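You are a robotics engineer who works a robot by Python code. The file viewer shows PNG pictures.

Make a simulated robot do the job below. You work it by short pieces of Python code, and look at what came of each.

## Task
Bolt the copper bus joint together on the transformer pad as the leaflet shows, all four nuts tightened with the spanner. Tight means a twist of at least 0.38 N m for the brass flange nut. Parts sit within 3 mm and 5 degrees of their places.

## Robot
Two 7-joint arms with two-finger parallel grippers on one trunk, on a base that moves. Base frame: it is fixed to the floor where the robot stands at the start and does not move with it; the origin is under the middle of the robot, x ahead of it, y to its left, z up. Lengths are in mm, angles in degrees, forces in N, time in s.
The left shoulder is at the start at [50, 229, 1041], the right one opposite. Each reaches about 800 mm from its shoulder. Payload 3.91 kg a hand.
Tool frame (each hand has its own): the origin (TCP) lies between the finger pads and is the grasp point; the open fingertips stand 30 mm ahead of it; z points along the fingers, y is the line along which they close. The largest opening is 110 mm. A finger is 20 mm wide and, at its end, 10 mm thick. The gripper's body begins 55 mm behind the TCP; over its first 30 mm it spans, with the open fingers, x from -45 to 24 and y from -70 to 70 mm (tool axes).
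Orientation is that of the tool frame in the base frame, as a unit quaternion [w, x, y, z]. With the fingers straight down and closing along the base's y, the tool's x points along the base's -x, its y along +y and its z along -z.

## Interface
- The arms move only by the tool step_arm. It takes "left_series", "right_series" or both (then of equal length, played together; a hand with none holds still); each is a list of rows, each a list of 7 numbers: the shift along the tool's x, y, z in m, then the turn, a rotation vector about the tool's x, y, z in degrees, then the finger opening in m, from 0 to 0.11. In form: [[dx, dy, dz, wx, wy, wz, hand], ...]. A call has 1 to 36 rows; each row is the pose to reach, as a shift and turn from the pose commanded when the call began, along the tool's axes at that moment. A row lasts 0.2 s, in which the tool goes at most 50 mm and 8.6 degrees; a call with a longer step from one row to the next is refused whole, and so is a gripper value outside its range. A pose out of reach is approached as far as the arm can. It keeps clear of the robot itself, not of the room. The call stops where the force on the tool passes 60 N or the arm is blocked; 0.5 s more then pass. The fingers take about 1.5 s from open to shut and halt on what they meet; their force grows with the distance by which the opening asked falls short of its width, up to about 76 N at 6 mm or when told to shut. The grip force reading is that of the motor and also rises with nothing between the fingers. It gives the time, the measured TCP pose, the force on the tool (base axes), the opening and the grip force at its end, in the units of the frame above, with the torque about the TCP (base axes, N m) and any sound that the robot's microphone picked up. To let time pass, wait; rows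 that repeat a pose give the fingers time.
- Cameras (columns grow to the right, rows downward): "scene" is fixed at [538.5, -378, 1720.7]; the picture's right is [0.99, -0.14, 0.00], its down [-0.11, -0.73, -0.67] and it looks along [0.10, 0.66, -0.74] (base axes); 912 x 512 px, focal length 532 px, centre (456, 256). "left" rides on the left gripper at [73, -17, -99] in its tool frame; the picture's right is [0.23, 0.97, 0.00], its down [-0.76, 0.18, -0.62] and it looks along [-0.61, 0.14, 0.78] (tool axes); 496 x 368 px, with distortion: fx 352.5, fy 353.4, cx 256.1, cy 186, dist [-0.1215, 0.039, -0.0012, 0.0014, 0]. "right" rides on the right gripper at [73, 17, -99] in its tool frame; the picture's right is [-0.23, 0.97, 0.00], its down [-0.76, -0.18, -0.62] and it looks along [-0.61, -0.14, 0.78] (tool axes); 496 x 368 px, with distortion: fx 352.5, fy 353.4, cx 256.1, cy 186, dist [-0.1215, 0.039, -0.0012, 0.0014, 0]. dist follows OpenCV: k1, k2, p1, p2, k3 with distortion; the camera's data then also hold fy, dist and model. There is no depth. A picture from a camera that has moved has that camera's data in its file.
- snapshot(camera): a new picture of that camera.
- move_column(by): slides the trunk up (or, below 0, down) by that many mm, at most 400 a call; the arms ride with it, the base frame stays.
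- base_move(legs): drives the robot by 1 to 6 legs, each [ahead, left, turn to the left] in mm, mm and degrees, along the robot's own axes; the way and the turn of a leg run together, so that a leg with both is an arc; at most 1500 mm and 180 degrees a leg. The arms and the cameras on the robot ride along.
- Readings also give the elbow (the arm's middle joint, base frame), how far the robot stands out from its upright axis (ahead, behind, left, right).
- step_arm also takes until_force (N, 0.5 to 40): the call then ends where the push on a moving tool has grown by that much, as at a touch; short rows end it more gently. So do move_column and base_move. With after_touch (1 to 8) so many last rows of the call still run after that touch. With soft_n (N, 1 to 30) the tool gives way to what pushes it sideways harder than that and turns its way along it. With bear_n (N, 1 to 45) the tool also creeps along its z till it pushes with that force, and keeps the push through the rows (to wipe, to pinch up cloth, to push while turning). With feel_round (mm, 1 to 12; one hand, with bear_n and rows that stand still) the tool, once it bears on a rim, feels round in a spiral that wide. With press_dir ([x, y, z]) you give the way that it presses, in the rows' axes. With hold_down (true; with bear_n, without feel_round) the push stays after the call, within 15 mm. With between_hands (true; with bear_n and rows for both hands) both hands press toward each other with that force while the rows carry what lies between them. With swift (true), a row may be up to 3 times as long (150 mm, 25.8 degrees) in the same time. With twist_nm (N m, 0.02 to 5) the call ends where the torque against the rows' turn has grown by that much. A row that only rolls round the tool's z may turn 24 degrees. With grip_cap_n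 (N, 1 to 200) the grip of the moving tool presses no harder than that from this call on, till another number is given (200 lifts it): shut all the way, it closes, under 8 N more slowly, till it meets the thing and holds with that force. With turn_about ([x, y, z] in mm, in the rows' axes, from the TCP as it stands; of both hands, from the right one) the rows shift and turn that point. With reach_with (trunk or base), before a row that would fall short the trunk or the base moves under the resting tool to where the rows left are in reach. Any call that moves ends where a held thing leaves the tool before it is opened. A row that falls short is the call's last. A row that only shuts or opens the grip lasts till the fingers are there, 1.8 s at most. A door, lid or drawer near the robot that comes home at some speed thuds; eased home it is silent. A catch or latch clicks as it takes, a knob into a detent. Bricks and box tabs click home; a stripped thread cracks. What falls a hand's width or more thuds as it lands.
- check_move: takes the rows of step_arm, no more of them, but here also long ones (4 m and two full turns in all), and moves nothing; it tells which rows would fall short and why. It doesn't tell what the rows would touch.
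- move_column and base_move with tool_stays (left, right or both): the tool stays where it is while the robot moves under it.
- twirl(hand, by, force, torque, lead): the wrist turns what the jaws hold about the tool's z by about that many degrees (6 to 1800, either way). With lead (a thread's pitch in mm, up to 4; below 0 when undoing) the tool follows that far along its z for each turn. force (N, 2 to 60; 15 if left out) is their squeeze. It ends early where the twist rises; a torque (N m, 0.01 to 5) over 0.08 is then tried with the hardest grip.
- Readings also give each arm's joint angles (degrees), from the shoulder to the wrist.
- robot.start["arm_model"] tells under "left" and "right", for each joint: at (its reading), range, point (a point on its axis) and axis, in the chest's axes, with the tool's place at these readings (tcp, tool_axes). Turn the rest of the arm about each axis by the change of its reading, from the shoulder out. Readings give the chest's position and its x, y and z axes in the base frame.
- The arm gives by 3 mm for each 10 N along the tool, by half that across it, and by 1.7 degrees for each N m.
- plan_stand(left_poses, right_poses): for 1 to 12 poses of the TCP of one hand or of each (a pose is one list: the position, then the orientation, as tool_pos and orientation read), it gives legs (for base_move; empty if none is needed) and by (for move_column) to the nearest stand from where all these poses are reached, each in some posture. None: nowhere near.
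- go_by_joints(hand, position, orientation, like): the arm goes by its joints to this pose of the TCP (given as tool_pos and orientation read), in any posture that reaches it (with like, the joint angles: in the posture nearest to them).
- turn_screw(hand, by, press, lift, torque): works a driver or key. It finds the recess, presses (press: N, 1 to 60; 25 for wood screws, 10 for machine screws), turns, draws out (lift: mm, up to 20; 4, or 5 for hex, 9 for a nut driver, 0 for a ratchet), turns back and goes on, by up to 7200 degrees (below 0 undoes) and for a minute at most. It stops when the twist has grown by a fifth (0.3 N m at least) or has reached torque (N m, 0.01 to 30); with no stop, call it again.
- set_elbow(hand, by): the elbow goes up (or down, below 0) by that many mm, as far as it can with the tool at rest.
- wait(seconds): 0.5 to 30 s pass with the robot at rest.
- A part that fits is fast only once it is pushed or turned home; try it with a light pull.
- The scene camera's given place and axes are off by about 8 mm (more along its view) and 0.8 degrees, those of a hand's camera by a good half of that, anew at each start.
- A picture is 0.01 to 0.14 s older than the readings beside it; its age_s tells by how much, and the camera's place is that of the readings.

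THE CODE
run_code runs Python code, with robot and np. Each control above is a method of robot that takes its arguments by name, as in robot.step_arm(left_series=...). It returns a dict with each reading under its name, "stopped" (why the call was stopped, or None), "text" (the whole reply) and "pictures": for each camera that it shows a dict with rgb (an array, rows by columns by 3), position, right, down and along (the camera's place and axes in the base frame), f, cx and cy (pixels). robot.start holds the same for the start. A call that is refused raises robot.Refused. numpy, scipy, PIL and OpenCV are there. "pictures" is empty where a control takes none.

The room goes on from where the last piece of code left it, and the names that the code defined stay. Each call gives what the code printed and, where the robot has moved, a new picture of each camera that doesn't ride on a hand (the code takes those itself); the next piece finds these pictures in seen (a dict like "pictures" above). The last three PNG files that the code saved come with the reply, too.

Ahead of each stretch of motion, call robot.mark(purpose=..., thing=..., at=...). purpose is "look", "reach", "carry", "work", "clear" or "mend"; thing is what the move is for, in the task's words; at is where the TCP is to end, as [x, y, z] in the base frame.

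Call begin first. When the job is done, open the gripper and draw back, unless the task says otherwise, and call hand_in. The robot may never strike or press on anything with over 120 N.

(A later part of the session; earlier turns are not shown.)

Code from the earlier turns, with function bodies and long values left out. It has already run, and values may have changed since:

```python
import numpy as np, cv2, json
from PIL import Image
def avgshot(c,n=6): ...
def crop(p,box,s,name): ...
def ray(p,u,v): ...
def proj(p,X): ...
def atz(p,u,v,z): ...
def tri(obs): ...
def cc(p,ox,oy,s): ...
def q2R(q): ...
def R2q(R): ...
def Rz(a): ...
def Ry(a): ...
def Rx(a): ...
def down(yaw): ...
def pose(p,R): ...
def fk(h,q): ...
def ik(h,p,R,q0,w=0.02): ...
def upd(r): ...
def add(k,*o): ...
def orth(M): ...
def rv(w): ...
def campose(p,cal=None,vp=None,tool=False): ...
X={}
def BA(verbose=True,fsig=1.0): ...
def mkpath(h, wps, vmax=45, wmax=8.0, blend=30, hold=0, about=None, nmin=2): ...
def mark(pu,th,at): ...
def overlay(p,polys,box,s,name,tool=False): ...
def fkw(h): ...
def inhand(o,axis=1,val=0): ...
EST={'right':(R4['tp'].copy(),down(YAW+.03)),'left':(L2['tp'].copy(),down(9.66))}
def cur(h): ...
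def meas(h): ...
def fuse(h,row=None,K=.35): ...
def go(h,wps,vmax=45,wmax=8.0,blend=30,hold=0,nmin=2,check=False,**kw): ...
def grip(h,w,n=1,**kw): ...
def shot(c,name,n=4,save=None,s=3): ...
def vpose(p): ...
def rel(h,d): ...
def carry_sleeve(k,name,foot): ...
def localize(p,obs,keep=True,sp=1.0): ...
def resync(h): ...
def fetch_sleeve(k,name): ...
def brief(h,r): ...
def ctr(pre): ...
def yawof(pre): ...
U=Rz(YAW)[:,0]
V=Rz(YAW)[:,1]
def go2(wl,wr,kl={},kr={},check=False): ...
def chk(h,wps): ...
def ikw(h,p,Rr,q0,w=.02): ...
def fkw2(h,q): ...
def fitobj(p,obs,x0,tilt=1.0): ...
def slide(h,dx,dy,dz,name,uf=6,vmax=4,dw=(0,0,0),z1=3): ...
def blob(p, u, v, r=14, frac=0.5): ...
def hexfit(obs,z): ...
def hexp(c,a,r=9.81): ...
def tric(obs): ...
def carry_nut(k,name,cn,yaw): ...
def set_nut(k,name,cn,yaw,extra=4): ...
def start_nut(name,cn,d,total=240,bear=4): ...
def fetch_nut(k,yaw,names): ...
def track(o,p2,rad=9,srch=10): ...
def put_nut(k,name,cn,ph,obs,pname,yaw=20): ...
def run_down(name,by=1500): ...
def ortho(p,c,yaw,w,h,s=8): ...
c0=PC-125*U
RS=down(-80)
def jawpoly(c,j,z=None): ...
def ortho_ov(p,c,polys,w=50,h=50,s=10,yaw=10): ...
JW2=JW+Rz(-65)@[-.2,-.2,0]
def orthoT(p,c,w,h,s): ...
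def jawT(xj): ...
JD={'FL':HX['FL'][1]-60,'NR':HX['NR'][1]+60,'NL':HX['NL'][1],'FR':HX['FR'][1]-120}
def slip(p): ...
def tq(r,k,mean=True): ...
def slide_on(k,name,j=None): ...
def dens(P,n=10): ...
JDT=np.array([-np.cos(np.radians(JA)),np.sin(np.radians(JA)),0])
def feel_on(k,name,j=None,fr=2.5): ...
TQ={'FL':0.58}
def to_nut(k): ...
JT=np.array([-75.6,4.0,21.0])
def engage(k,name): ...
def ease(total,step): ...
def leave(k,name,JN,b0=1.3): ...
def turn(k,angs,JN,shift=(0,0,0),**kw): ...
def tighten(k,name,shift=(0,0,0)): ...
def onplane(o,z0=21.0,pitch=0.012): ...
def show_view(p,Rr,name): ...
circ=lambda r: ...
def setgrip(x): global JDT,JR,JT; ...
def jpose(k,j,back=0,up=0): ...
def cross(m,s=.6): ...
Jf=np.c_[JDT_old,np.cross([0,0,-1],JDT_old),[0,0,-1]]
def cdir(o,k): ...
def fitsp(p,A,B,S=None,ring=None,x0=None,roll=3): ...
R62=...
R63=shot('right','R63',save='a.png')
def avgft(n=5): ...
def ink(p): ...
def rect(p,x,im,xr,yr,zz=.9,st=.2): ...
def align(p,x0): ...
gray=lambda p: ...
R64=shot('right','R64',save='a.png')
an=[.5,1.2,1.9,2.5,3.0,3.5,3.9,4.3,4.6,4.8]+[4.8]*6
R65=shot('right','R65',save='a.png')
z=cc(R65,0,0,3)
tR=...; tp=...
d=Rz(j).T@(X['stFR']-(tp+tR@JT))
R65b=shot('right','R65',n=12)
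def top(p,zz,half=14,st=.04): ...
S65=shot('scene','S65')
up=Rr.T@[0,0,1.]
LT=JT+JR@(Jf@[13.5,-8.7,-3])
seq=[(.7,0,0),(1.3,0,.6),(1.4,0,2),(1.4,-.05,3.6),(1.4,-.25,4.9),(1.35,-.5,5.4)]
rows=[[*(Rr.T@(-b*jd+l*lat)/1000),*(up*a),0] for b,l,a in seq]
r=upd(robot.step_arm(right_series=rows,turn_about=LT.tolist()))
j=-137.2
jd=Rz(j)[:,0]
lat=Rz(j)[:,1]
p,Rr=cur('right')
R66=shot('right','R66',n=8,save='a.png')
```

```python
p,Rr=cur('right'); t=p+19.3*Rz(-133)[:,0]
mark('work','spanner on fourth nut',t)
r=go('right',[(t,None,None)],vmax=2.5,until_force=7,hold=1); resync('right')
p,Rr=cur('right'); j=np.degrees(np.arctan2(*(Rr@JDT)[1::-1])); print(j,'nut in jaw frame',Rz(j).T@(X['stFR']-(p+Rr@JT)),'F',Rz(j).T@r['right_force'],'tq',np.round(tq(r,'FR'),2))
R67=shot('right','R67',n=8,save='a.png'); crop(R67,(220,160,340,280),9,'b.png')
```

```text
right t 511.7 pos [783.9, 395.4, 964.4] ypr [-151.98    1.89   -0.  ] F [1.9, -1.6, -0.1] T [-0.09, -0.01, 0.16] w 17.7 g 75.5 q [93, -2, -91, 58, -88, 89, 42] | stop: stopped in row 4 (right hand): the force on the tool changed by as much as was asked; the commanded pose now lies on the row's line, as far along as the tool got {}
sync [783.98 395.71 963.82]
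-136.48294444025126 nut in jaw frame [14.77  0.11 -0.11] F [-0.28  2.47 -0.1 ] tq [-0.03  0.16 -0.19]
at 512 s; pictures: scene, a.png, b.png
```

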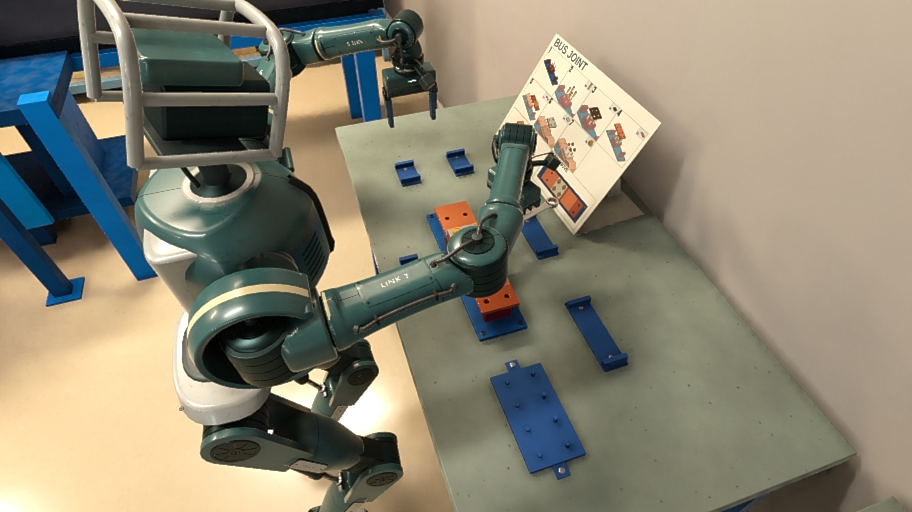

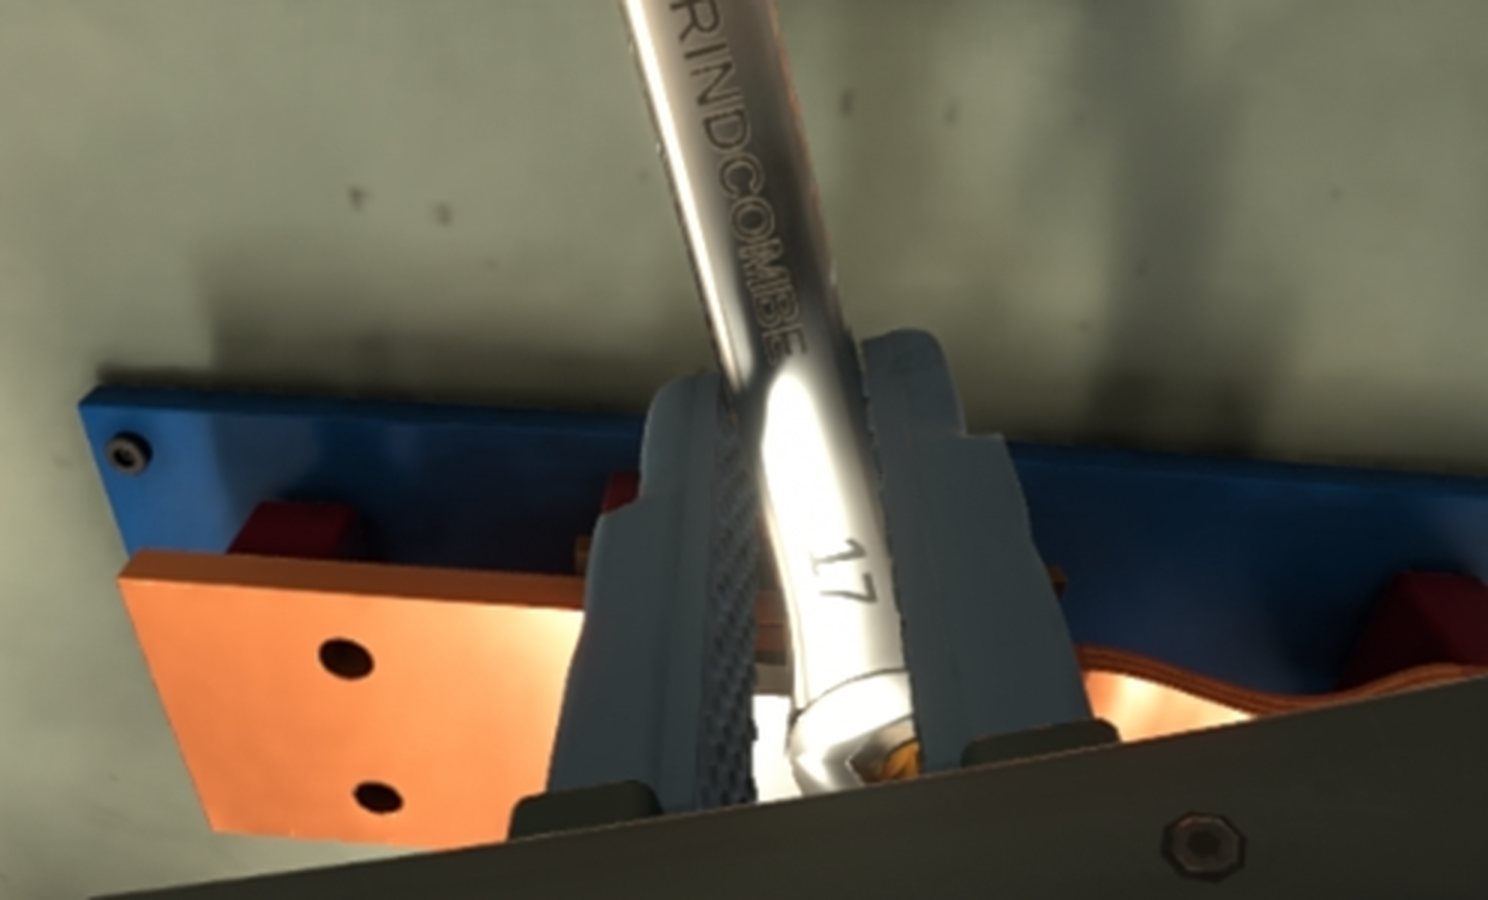

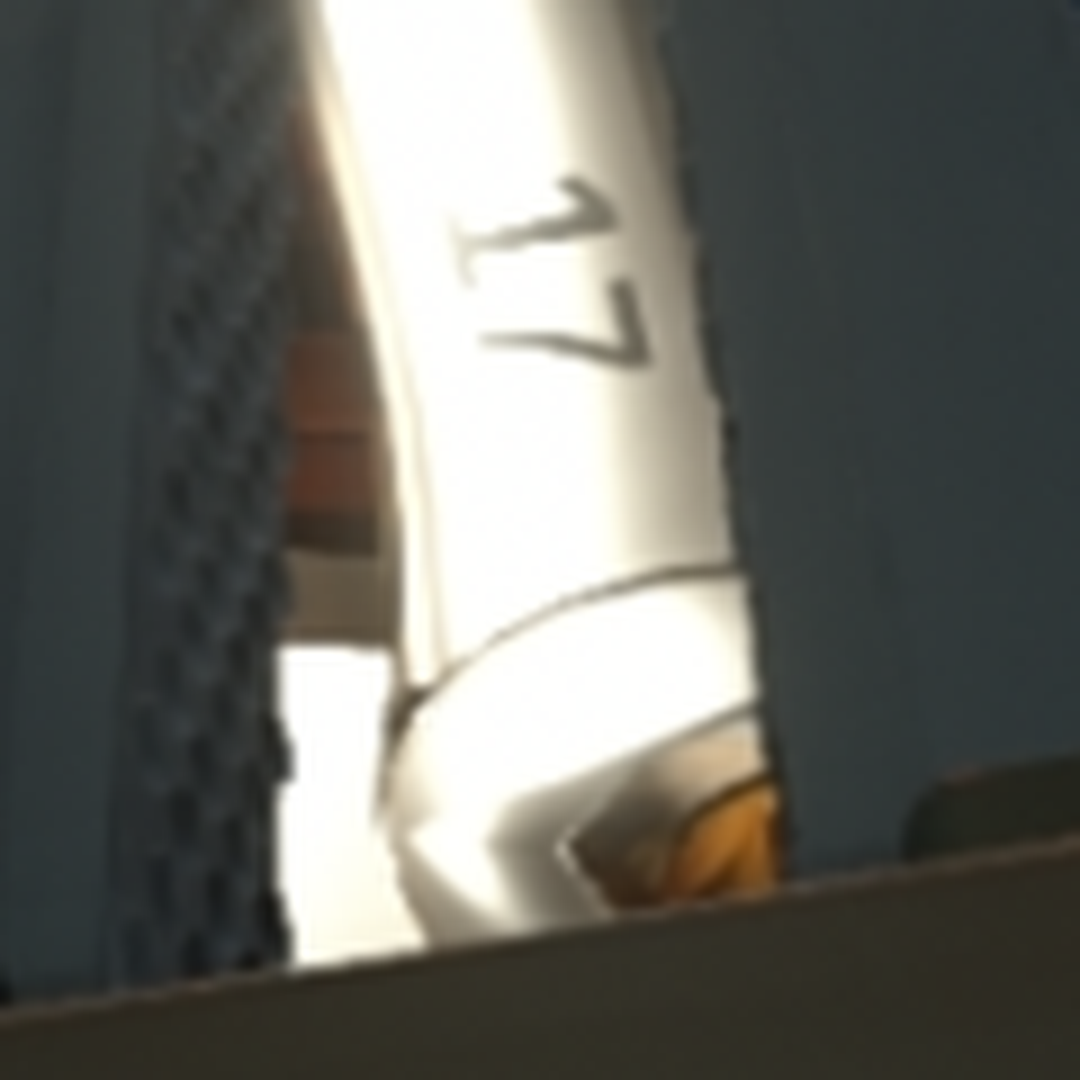

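```python
z=cc(R67,0,0,3)
tp,tR=localize(R67,[('scrFL2',z(125,454)),('phF2',z(346,659)),('pbFL2',z(118,578)),('phN2',z(379,798))],keep=False,sp=.5)
d=Rz(j).T@(X['stFR']-(tp+tR@JT)); print(tp,d, np.degrees(np.arctan2(*(tR@JDT)[1::-1])))
z=cc(R66,0,0,3)
a,b=localize(R66,[('scrFL2',z(131,462)),('phF2',z(354,667)),('pbFL2',z(125,588)),('phN2',z(386,804))],keep=False,sp=.5); print(Rz(j).T@(X['stFR']-(a+b@JT)))
EST['right']=(tp,tR)
Image.fromarray(np.hstack([top(R66,935.),top(R67,935.)])).save('a.png')
crop(R67,(275,235,315,268),28,'b.png')
```

```text
loc [ 0.33  0.56  0.19  0.01  0.01 -0.05] res px [ 0.1 -0.1  0.1 -0.1 -0.2 -0.2 -0.1  0.3]
[784.33 396.31 963.94] [15.45  0.36 -0.24] -136.53072989608
loc [ 0.03  0.56  0.06  0.01  0.01 -0.02] res px [ 0.1  0.2 -0.3 -0.1  0.  -0.2 -0.1  0.1]
[17.6   0.2  -0.46]
at 512 s; pictures: a.png, b.png
```

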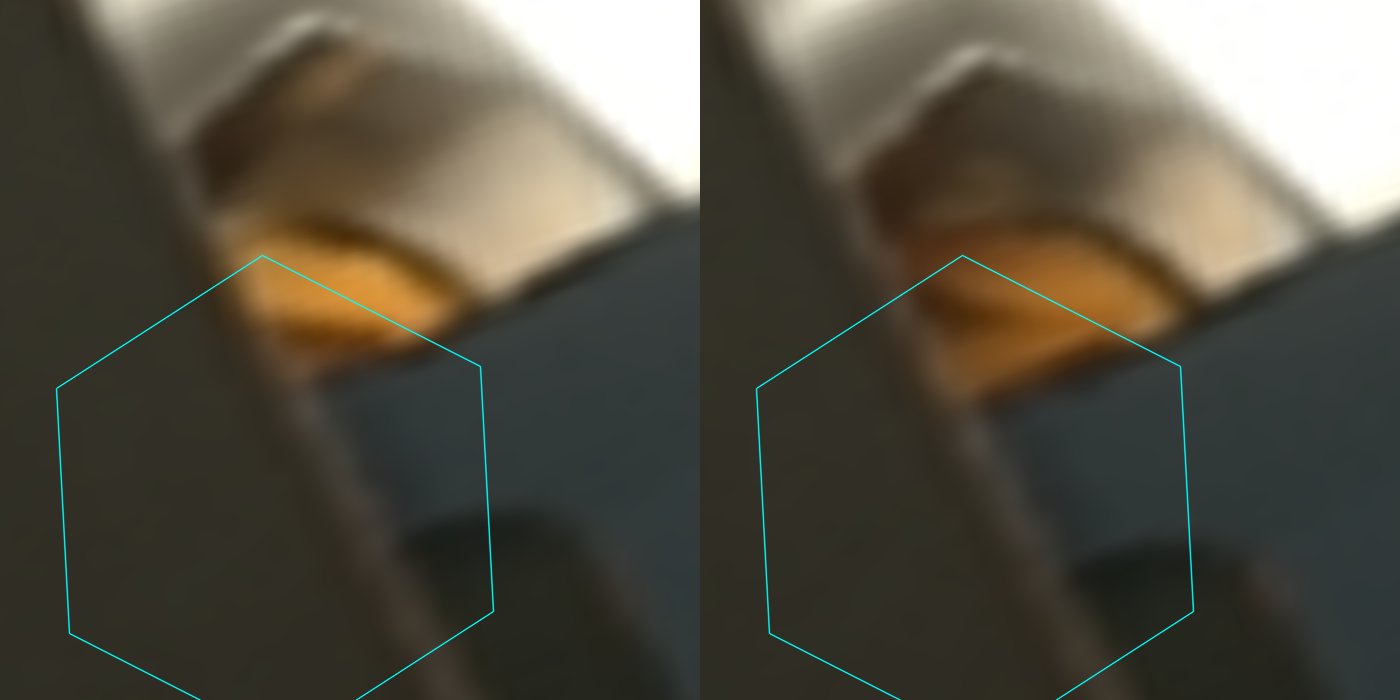

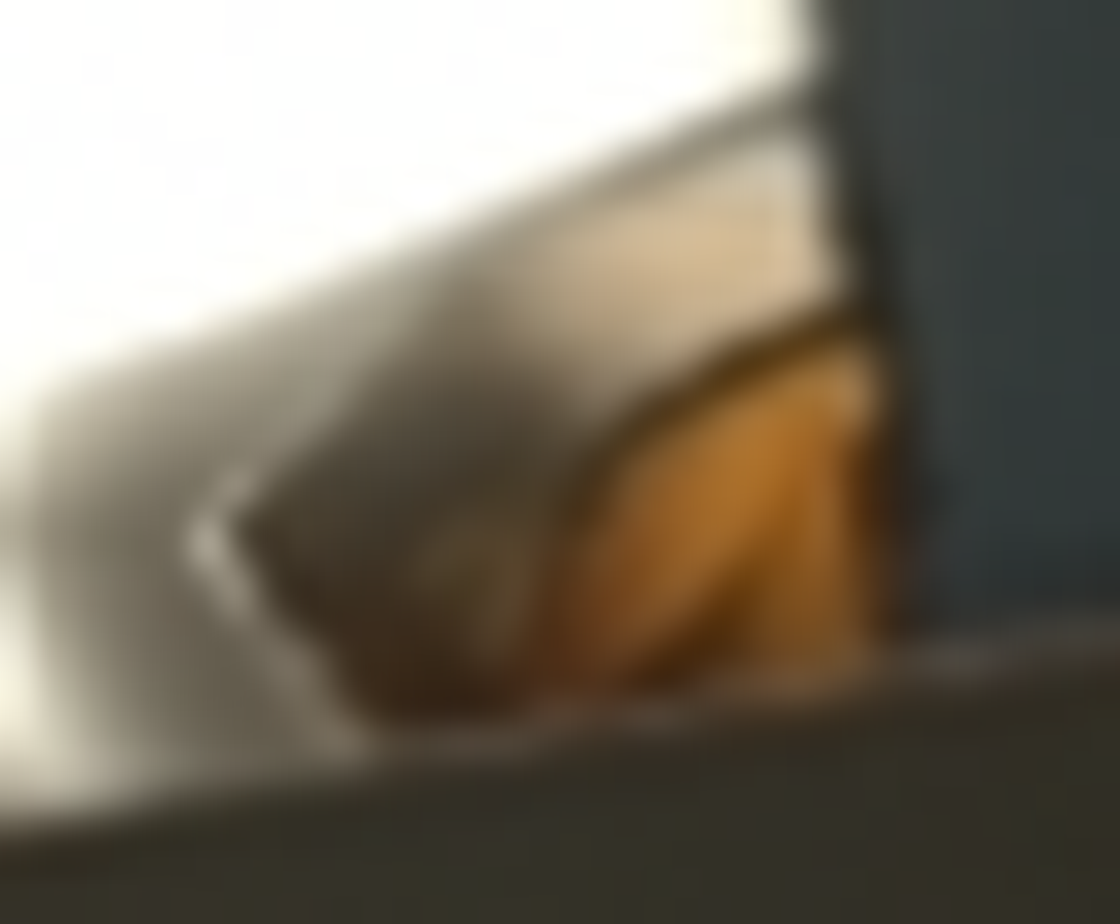

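```python
p,Rr=cur('right'); up=Rr.T@[0,0,1.]; lat=Rz(j)[:,1]
j=j+3.6
mark('work','spanner on fourth nut',jpose('FR',j)[0])
fs=[.25,.6,.85,1]+[1]*8
rows=[[*(Rr.T@(.8*f*lat)/1000),*(up*3.6*f),0] for f in fs]
r=upd(robot.step_arm(right_series=rows,bear_n=7,press_dir=(Rr.T@Rz(j)[:,0]).tolist(),turn_about=(JT+13.*JDT+[0,0,3]).tolist())); brief('right',r); resync('right')
p,Rr=cur('right'); j=np.degrees(np.arctan2(*(Rr@JDT)[1::-1])); print(j,'nut in jaw frame',Rz(j).T@(X['stFR']-(p+Rr@JT)),'F',Rz(j).T@r['right_force'],'tq',np.round(tq(r,'FR',False),2))
R68=shot('right','R68',n=8,save='a.png'); crop(R68,(220,160,340,280),9,'b.png')
```

```text
right t 514.2 pos [771.9, 389.6, 964.2] ypr [-148.9     1.95   -0.17] F [3.9, 4.3, -2.5] T [0.08, -0.1, -0.08] w 17.7 g 75.8 q [93, 0, -91, 64, -88, 89, 42] | stop: None {'right_mean force': [1.02, 0.61, -1.51]}
sync [771.93 389.34 963.41]
-133.39419057170315 nut in jaw frame [1.06 0.42 0.38] F [-5.8  -0.12 -2.5 ] tq [ 0.   -0.08  0.08]
at 514 s; pictures: scene, a.png, b.png
```

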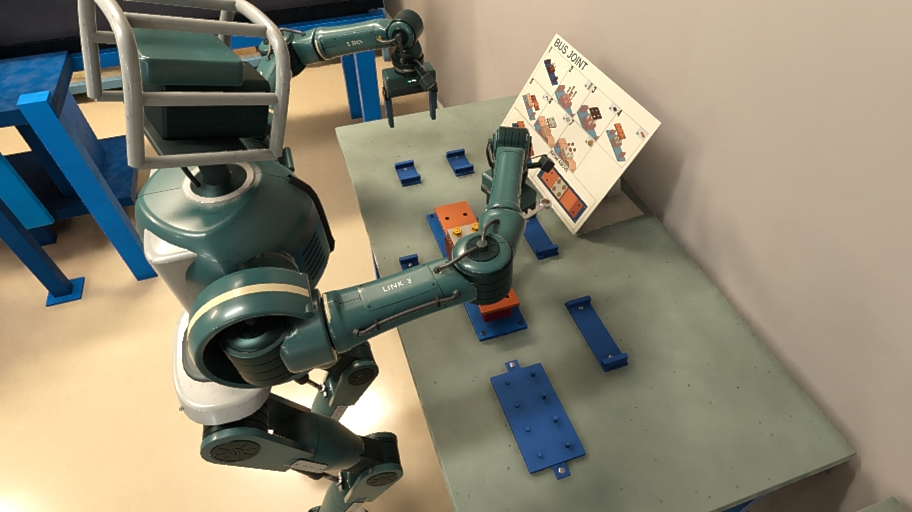

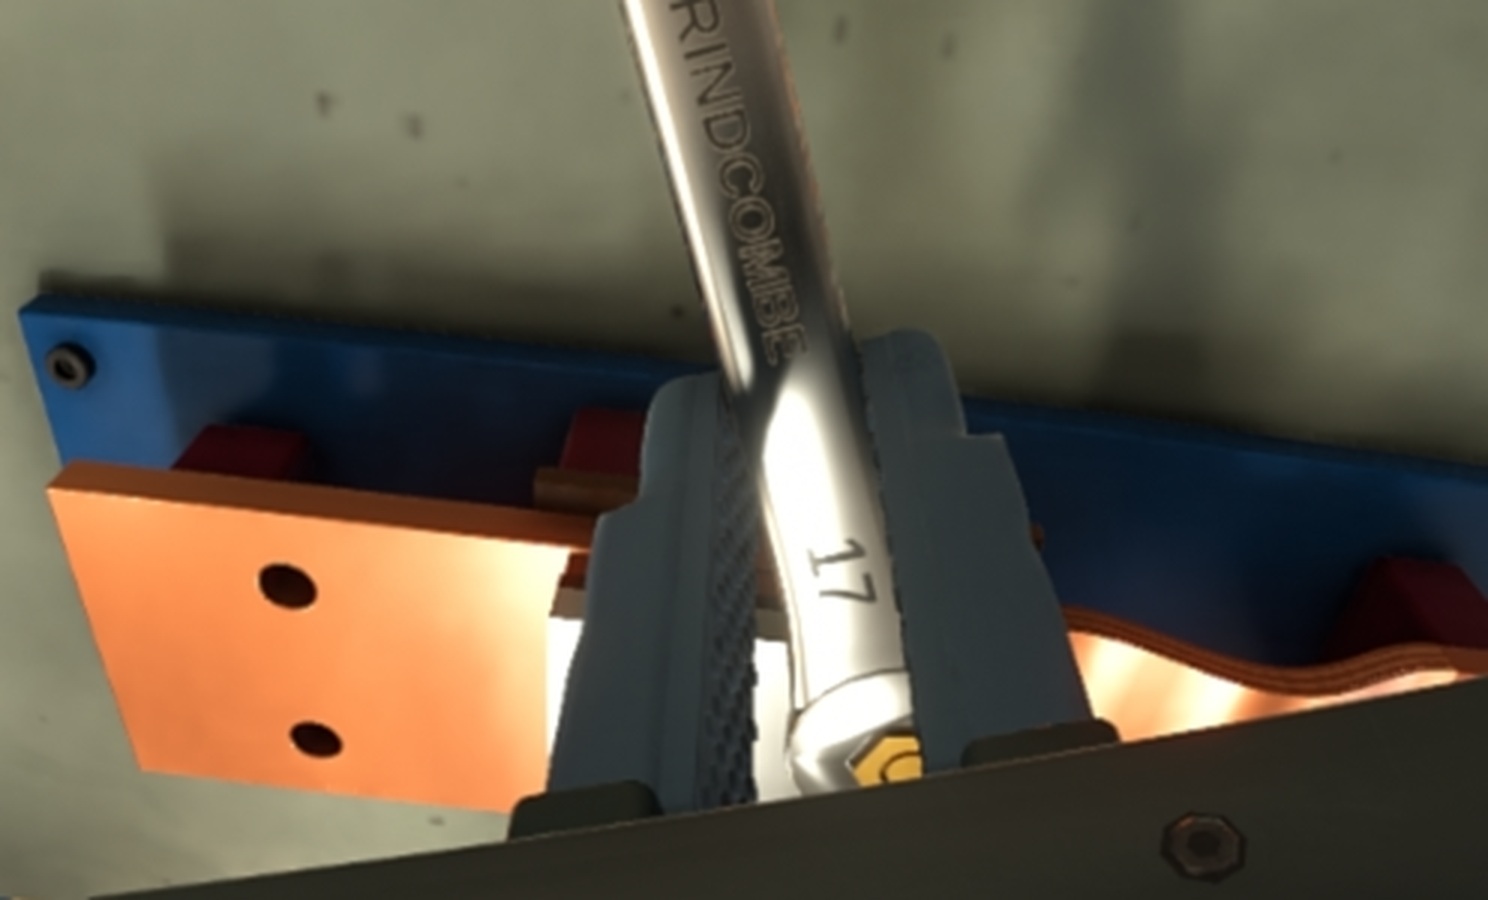

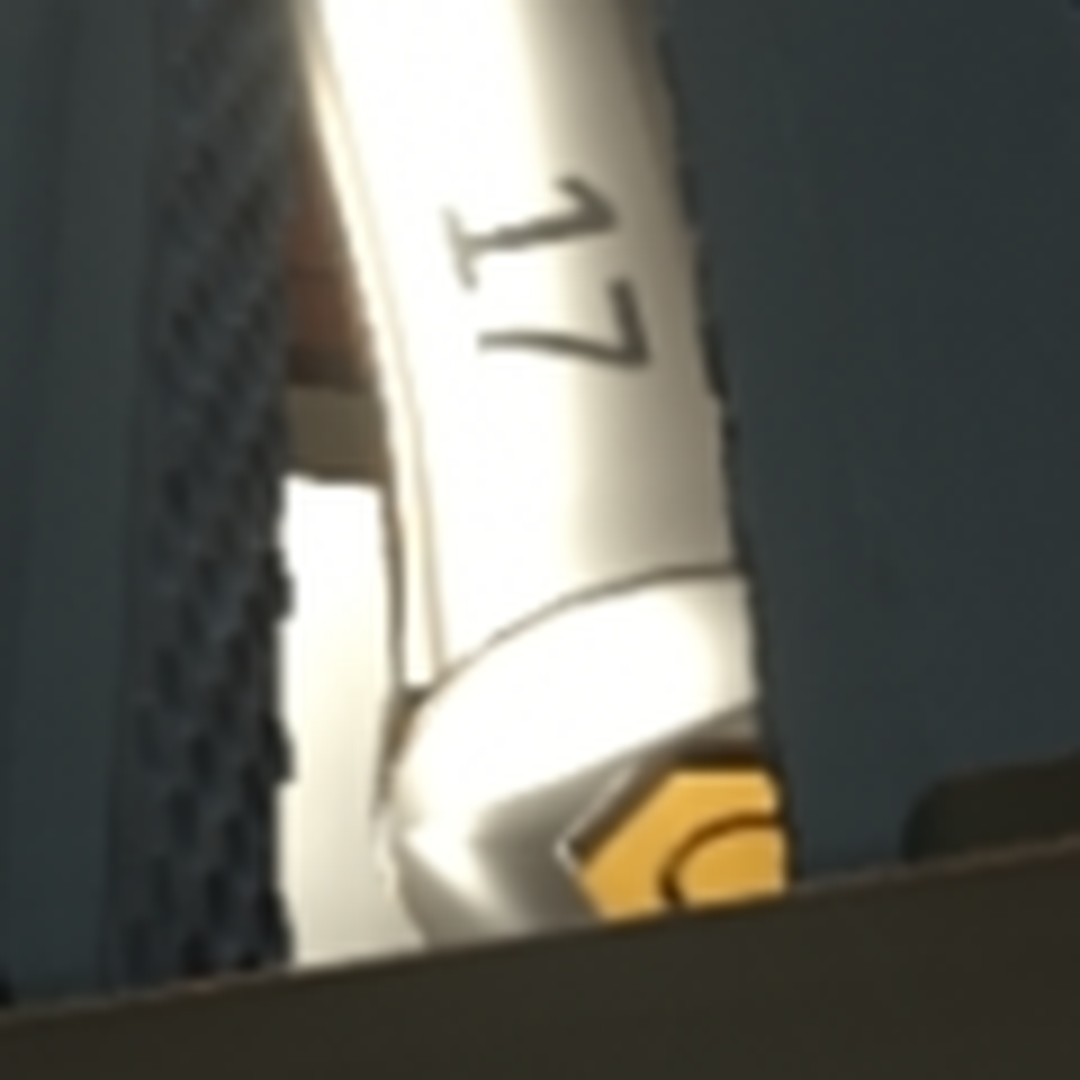

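```python
JD['FR']=j; JN=JT+0.8*JDT
p,Rr=cur('right'); ax=Rr.T@[0,0,-1.]
rows=[]
for a in (15,30,45,60):
    rows.append([*((JN-rv(ax*a)@JN)/1000),*(ax*a),0])
print(robot.check_move(right_series=rows)['text'])
mark('work','fourth nut',jpose('FR',j-42)[0])
r=turn('FR',ease(36,2.5),JN,shift=-0.35*JDT+[0,0,.3],twist_nm=0.7)
p,Rr=cur('right'); j=np.degrees(np.arctan2(*(Rr@JDT)[1::-1])); print(j,'nut in jaw frame',Rz(j).T@(X['stFR']-(p+Rr@JT)),'F',Rz(j).T@r.get('right_mean force',r['right_force']))
R69=shot('right','R69',save='a.png'); crop(R69,(220,160,340,280),9,'b.png')
```

```text
every row is in reach
right t 519.1 pos [783.2, 352.2, 963.5] ypr [175.87   1.84   0.05] F [3.5, 4.1, -1.7] T [0.01, -0.09, 0.41] w 17.7 g 75.7 q [94, 6, -92, 69, -88, 89, 76] | stop: None {'right_mean force': [3.36, 3.44, -1.86]}
sync [783.15 351.91 963.39]
   torque on nut [0.63 0.41 0.22] False
-168.6281963146336 nut in jaw frame [0.81 0.36 0.25] F [-3.97 -2.71 -1.86]
at 519 s; pictures: scene, a.png, b.png
```

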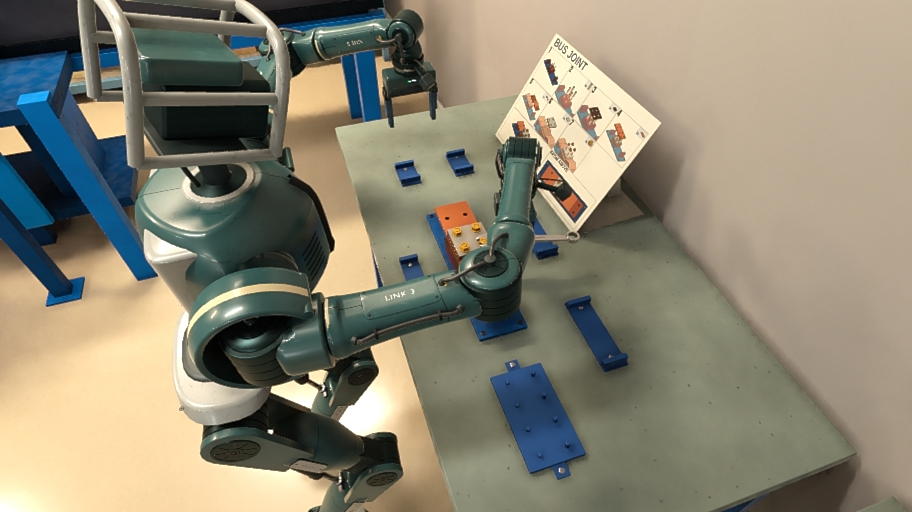

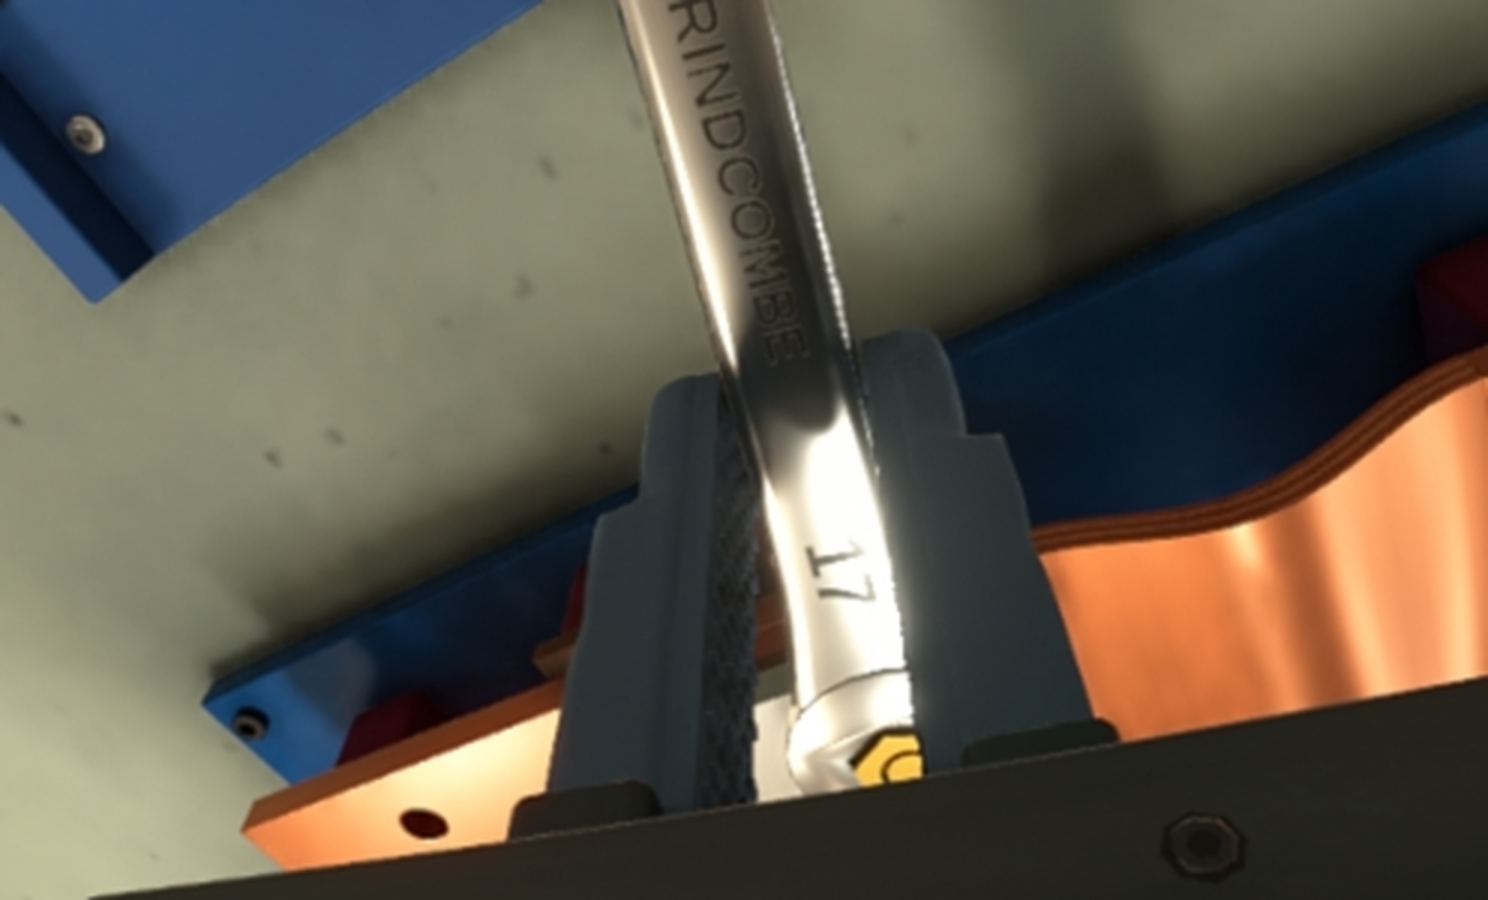

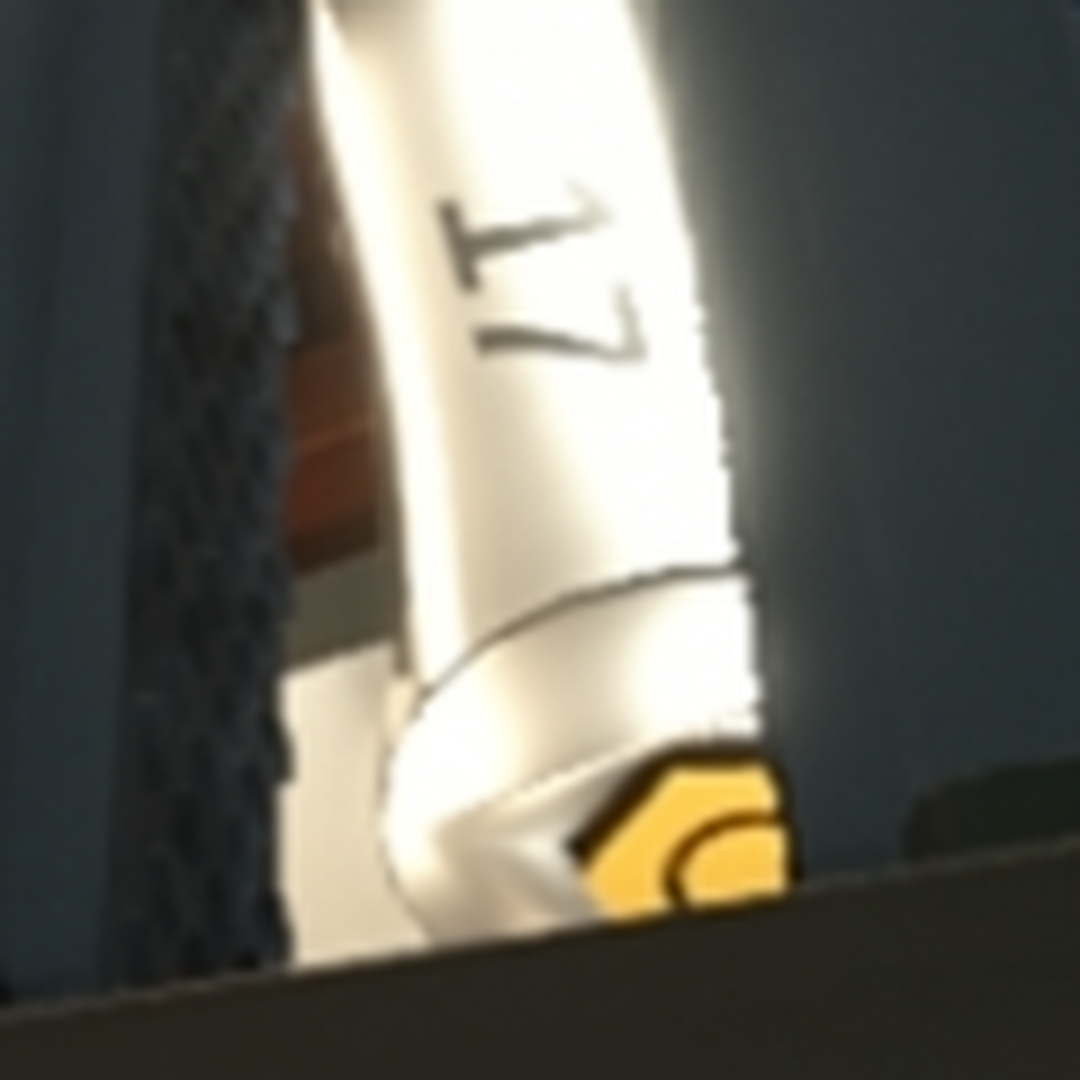

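```python
TQ['FR']=tq(r,'FR')[0]; print(TQ)
p,Rr=cur('right'); ax=Rr.T@[0,0,-1.]; b0=2.1; jb=Rr.T@Rz(j+1.3)[:,0]
rows=[[0,0,0,*(ax*-b0/2),0],[*(-.5*jb/1000),*(ax*-b0),0]]+[[*((-b*jb-u*ax)/1000),*(ax*-b0),0] for b,u in [(2.5,0),(6,0),(11,0),(16,0),(20,0.5),(23,4),(24,9),(24,13)]]
mark('clear','fourth nut',p+Rr@(-24*jb-13*ax))
r=upd(robot.step_arm(right_series=rows,turn_about=JN.tolist(),until_force=14)); brief('right',r); resync('right')
R70=shot('right','R70',save='a.png'); crop(R70,(220,160,340,280),9,'b.png')
```

```text
{'FL': 0.58, 'NR': np.float64(0.6675444792645864), 'NL': np.float64(0.5916342753607314), 'FR': np.float64(0.6333472963341158)}
right t 522.1 pos [805.3, 355.6, 976.7] ypr [177.25   1.84   0.19] F [-0.8, -0.1, -1.1] T [0.05, 0.01, 0.02] w 17.7 g 76.0 q [94, 3, -91, 60, -87, 91, 69] | stop: None {}
sync [805.09 355.86 976.32]
at 522 s; pictures: scene, a.png, b.png
```

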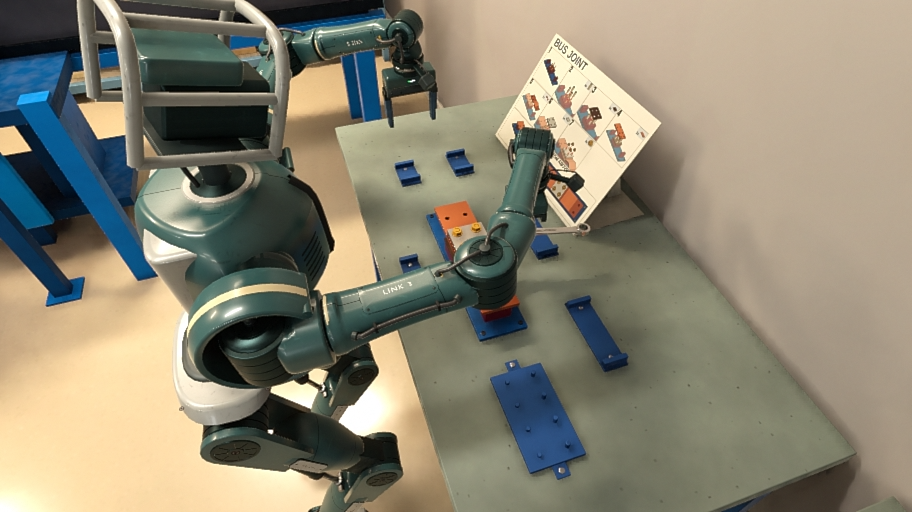

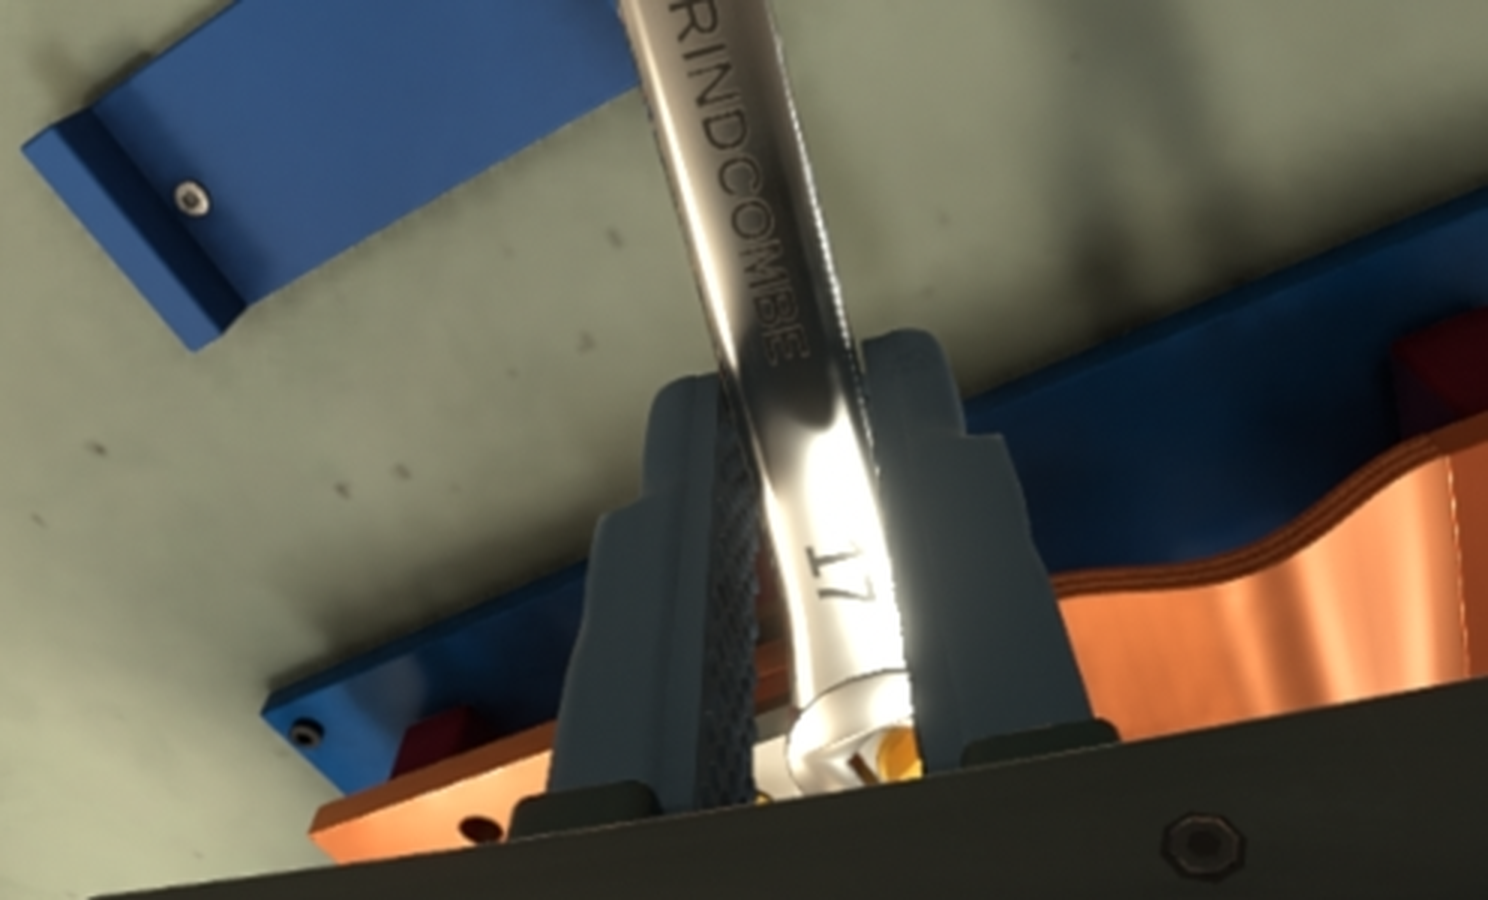

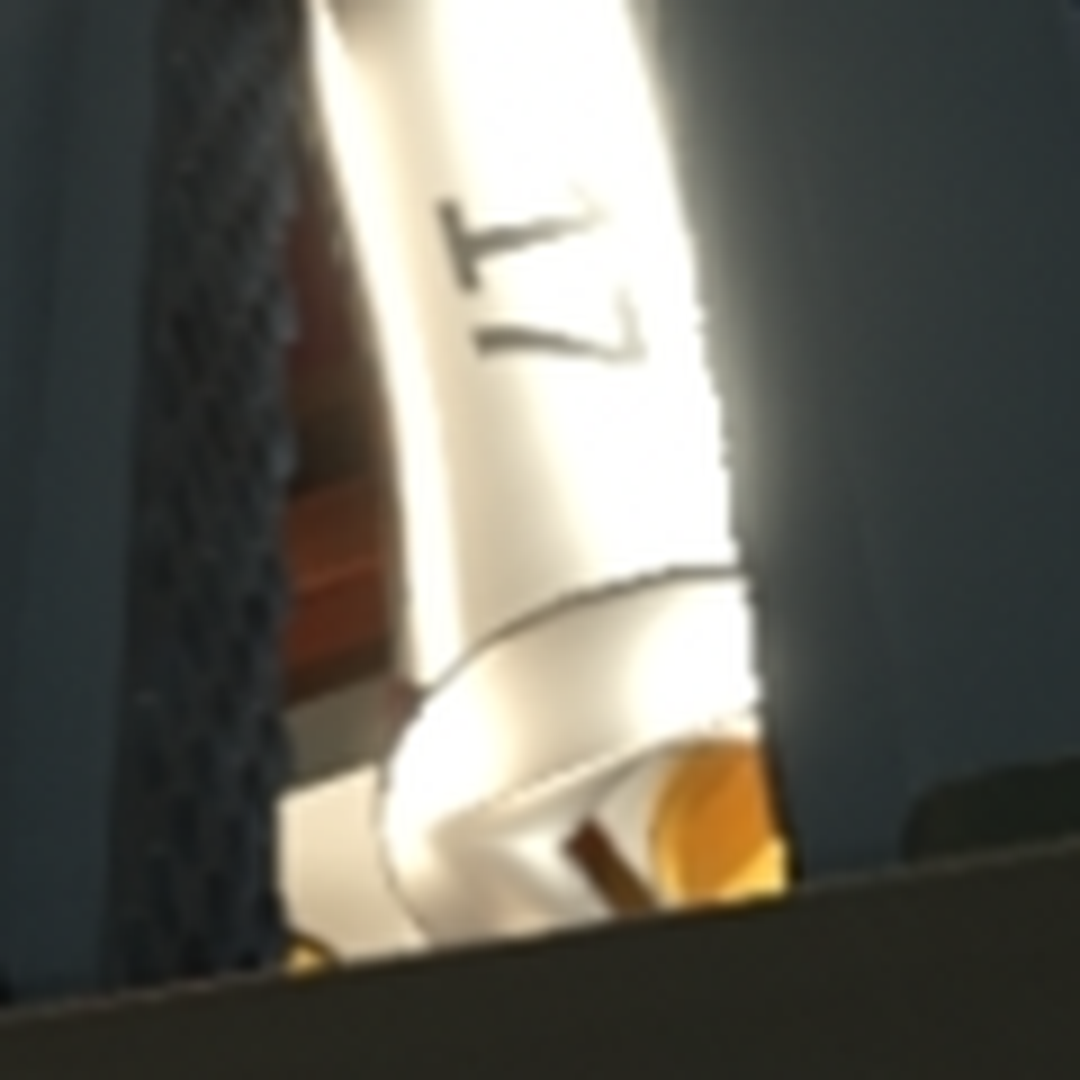

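```python
print(U,V)
Rp=RS@JR.T; tpl=JW2-Rp@JT; v=(tpl-c0)@V; print(tpl,v)
tpl=tpl+(-20.5-v)*V; print(tpl,(tpl-c0)@U)
p,Rr=cur('right')
ims=[]
for f in (.25,.35,.45,.55):
    pos=p+(tpl-p)*f; pos[2]=1005; Rf=down(-182.7+102.7*f)@JR.T
    q=dict(R70); q['tp']=pos; q['tR']=Rf; q['name']='x'
    overlay(q,[hexp(X['st'+k],0) for k in ['NL','FL','NR','FR']],(100,40,400,300),2,'a.png'); ims.append(np.array(Image.open('a.png')))
Image.fromarray(np.vstack([np.hstack(ims[:2]),np.hstack(ims[2:])])).save('a.png')
```

```text
[0.99 0.17 0.  ] [-0.17  0.99  0.  ]
[573.23 322.17 905.58] -28.224611177791175
[571.91 329.78 905.58] -2.517913188537384
at 522 s; pictures: a.png
```

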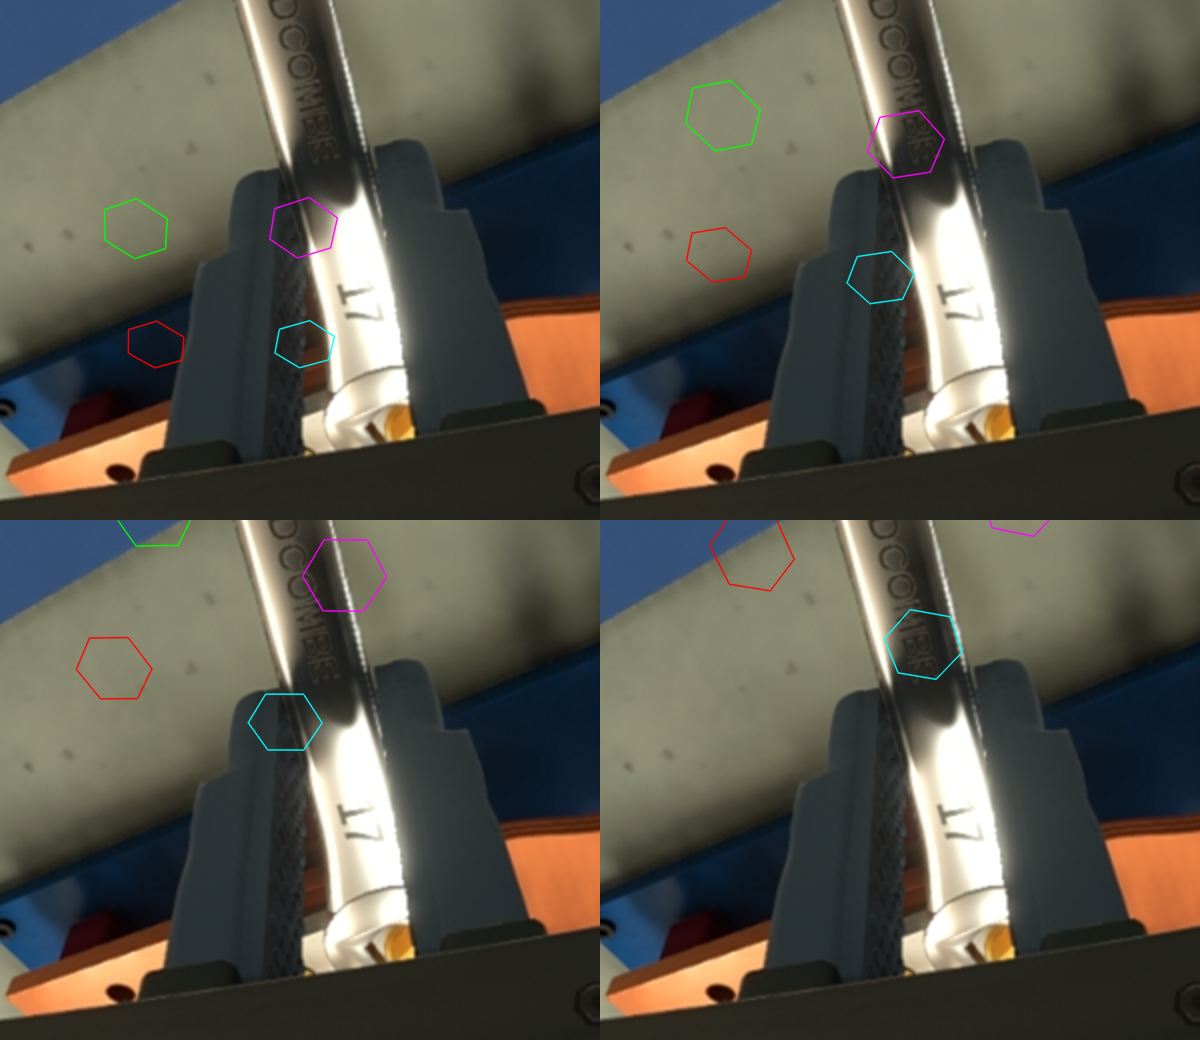

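```python
zc=cc(R70,220,160,9); A,B=[atz(campose(R70),o[1],o[2],943.6) for o in (zc(712,893),zc(778,843))]; print('FR edge',np.degrees(np.arctan2(*(B-A)[1::-1]))%60)
p,Rr=cur('right')
def mid(f,zz,g=None):
    pos=p+(tpl-p)*f; pos[2]=zz; return (pos,down(-182.7+102.7*(f if g is None else g))@JR.T,None)
wps=[mid(.06,1005,.04),mid(.55,1008,.58),mid(1,1000,1),(tpl+[0,0,12],Rp,None)]
go('right',wps,vmax=32,wmax=7,blend=35,check=True)
mark('carry','spanner',tpl)
r=go('right',wps,vmax=32,wmax=7,blend=35); resync('right')
R71=shot('right','R71',save='a.png')
```

```text
FR edge 4.4221324163866385
19 every row is in reach
right t 526.3 pos [571.2, 329.0, 917.0] ypr [-79.13   1.63  -0.01] F [0.2, 0.4, -1.2] T [-0.02, 0.01, 0.0] w 17.7 g 75.9 q [87, 12, -93, 115, -94, 86, 12] | stop: None {}
sync [571.64 329.18 917.03]
at 526 s; pictures: scene, a.png
```

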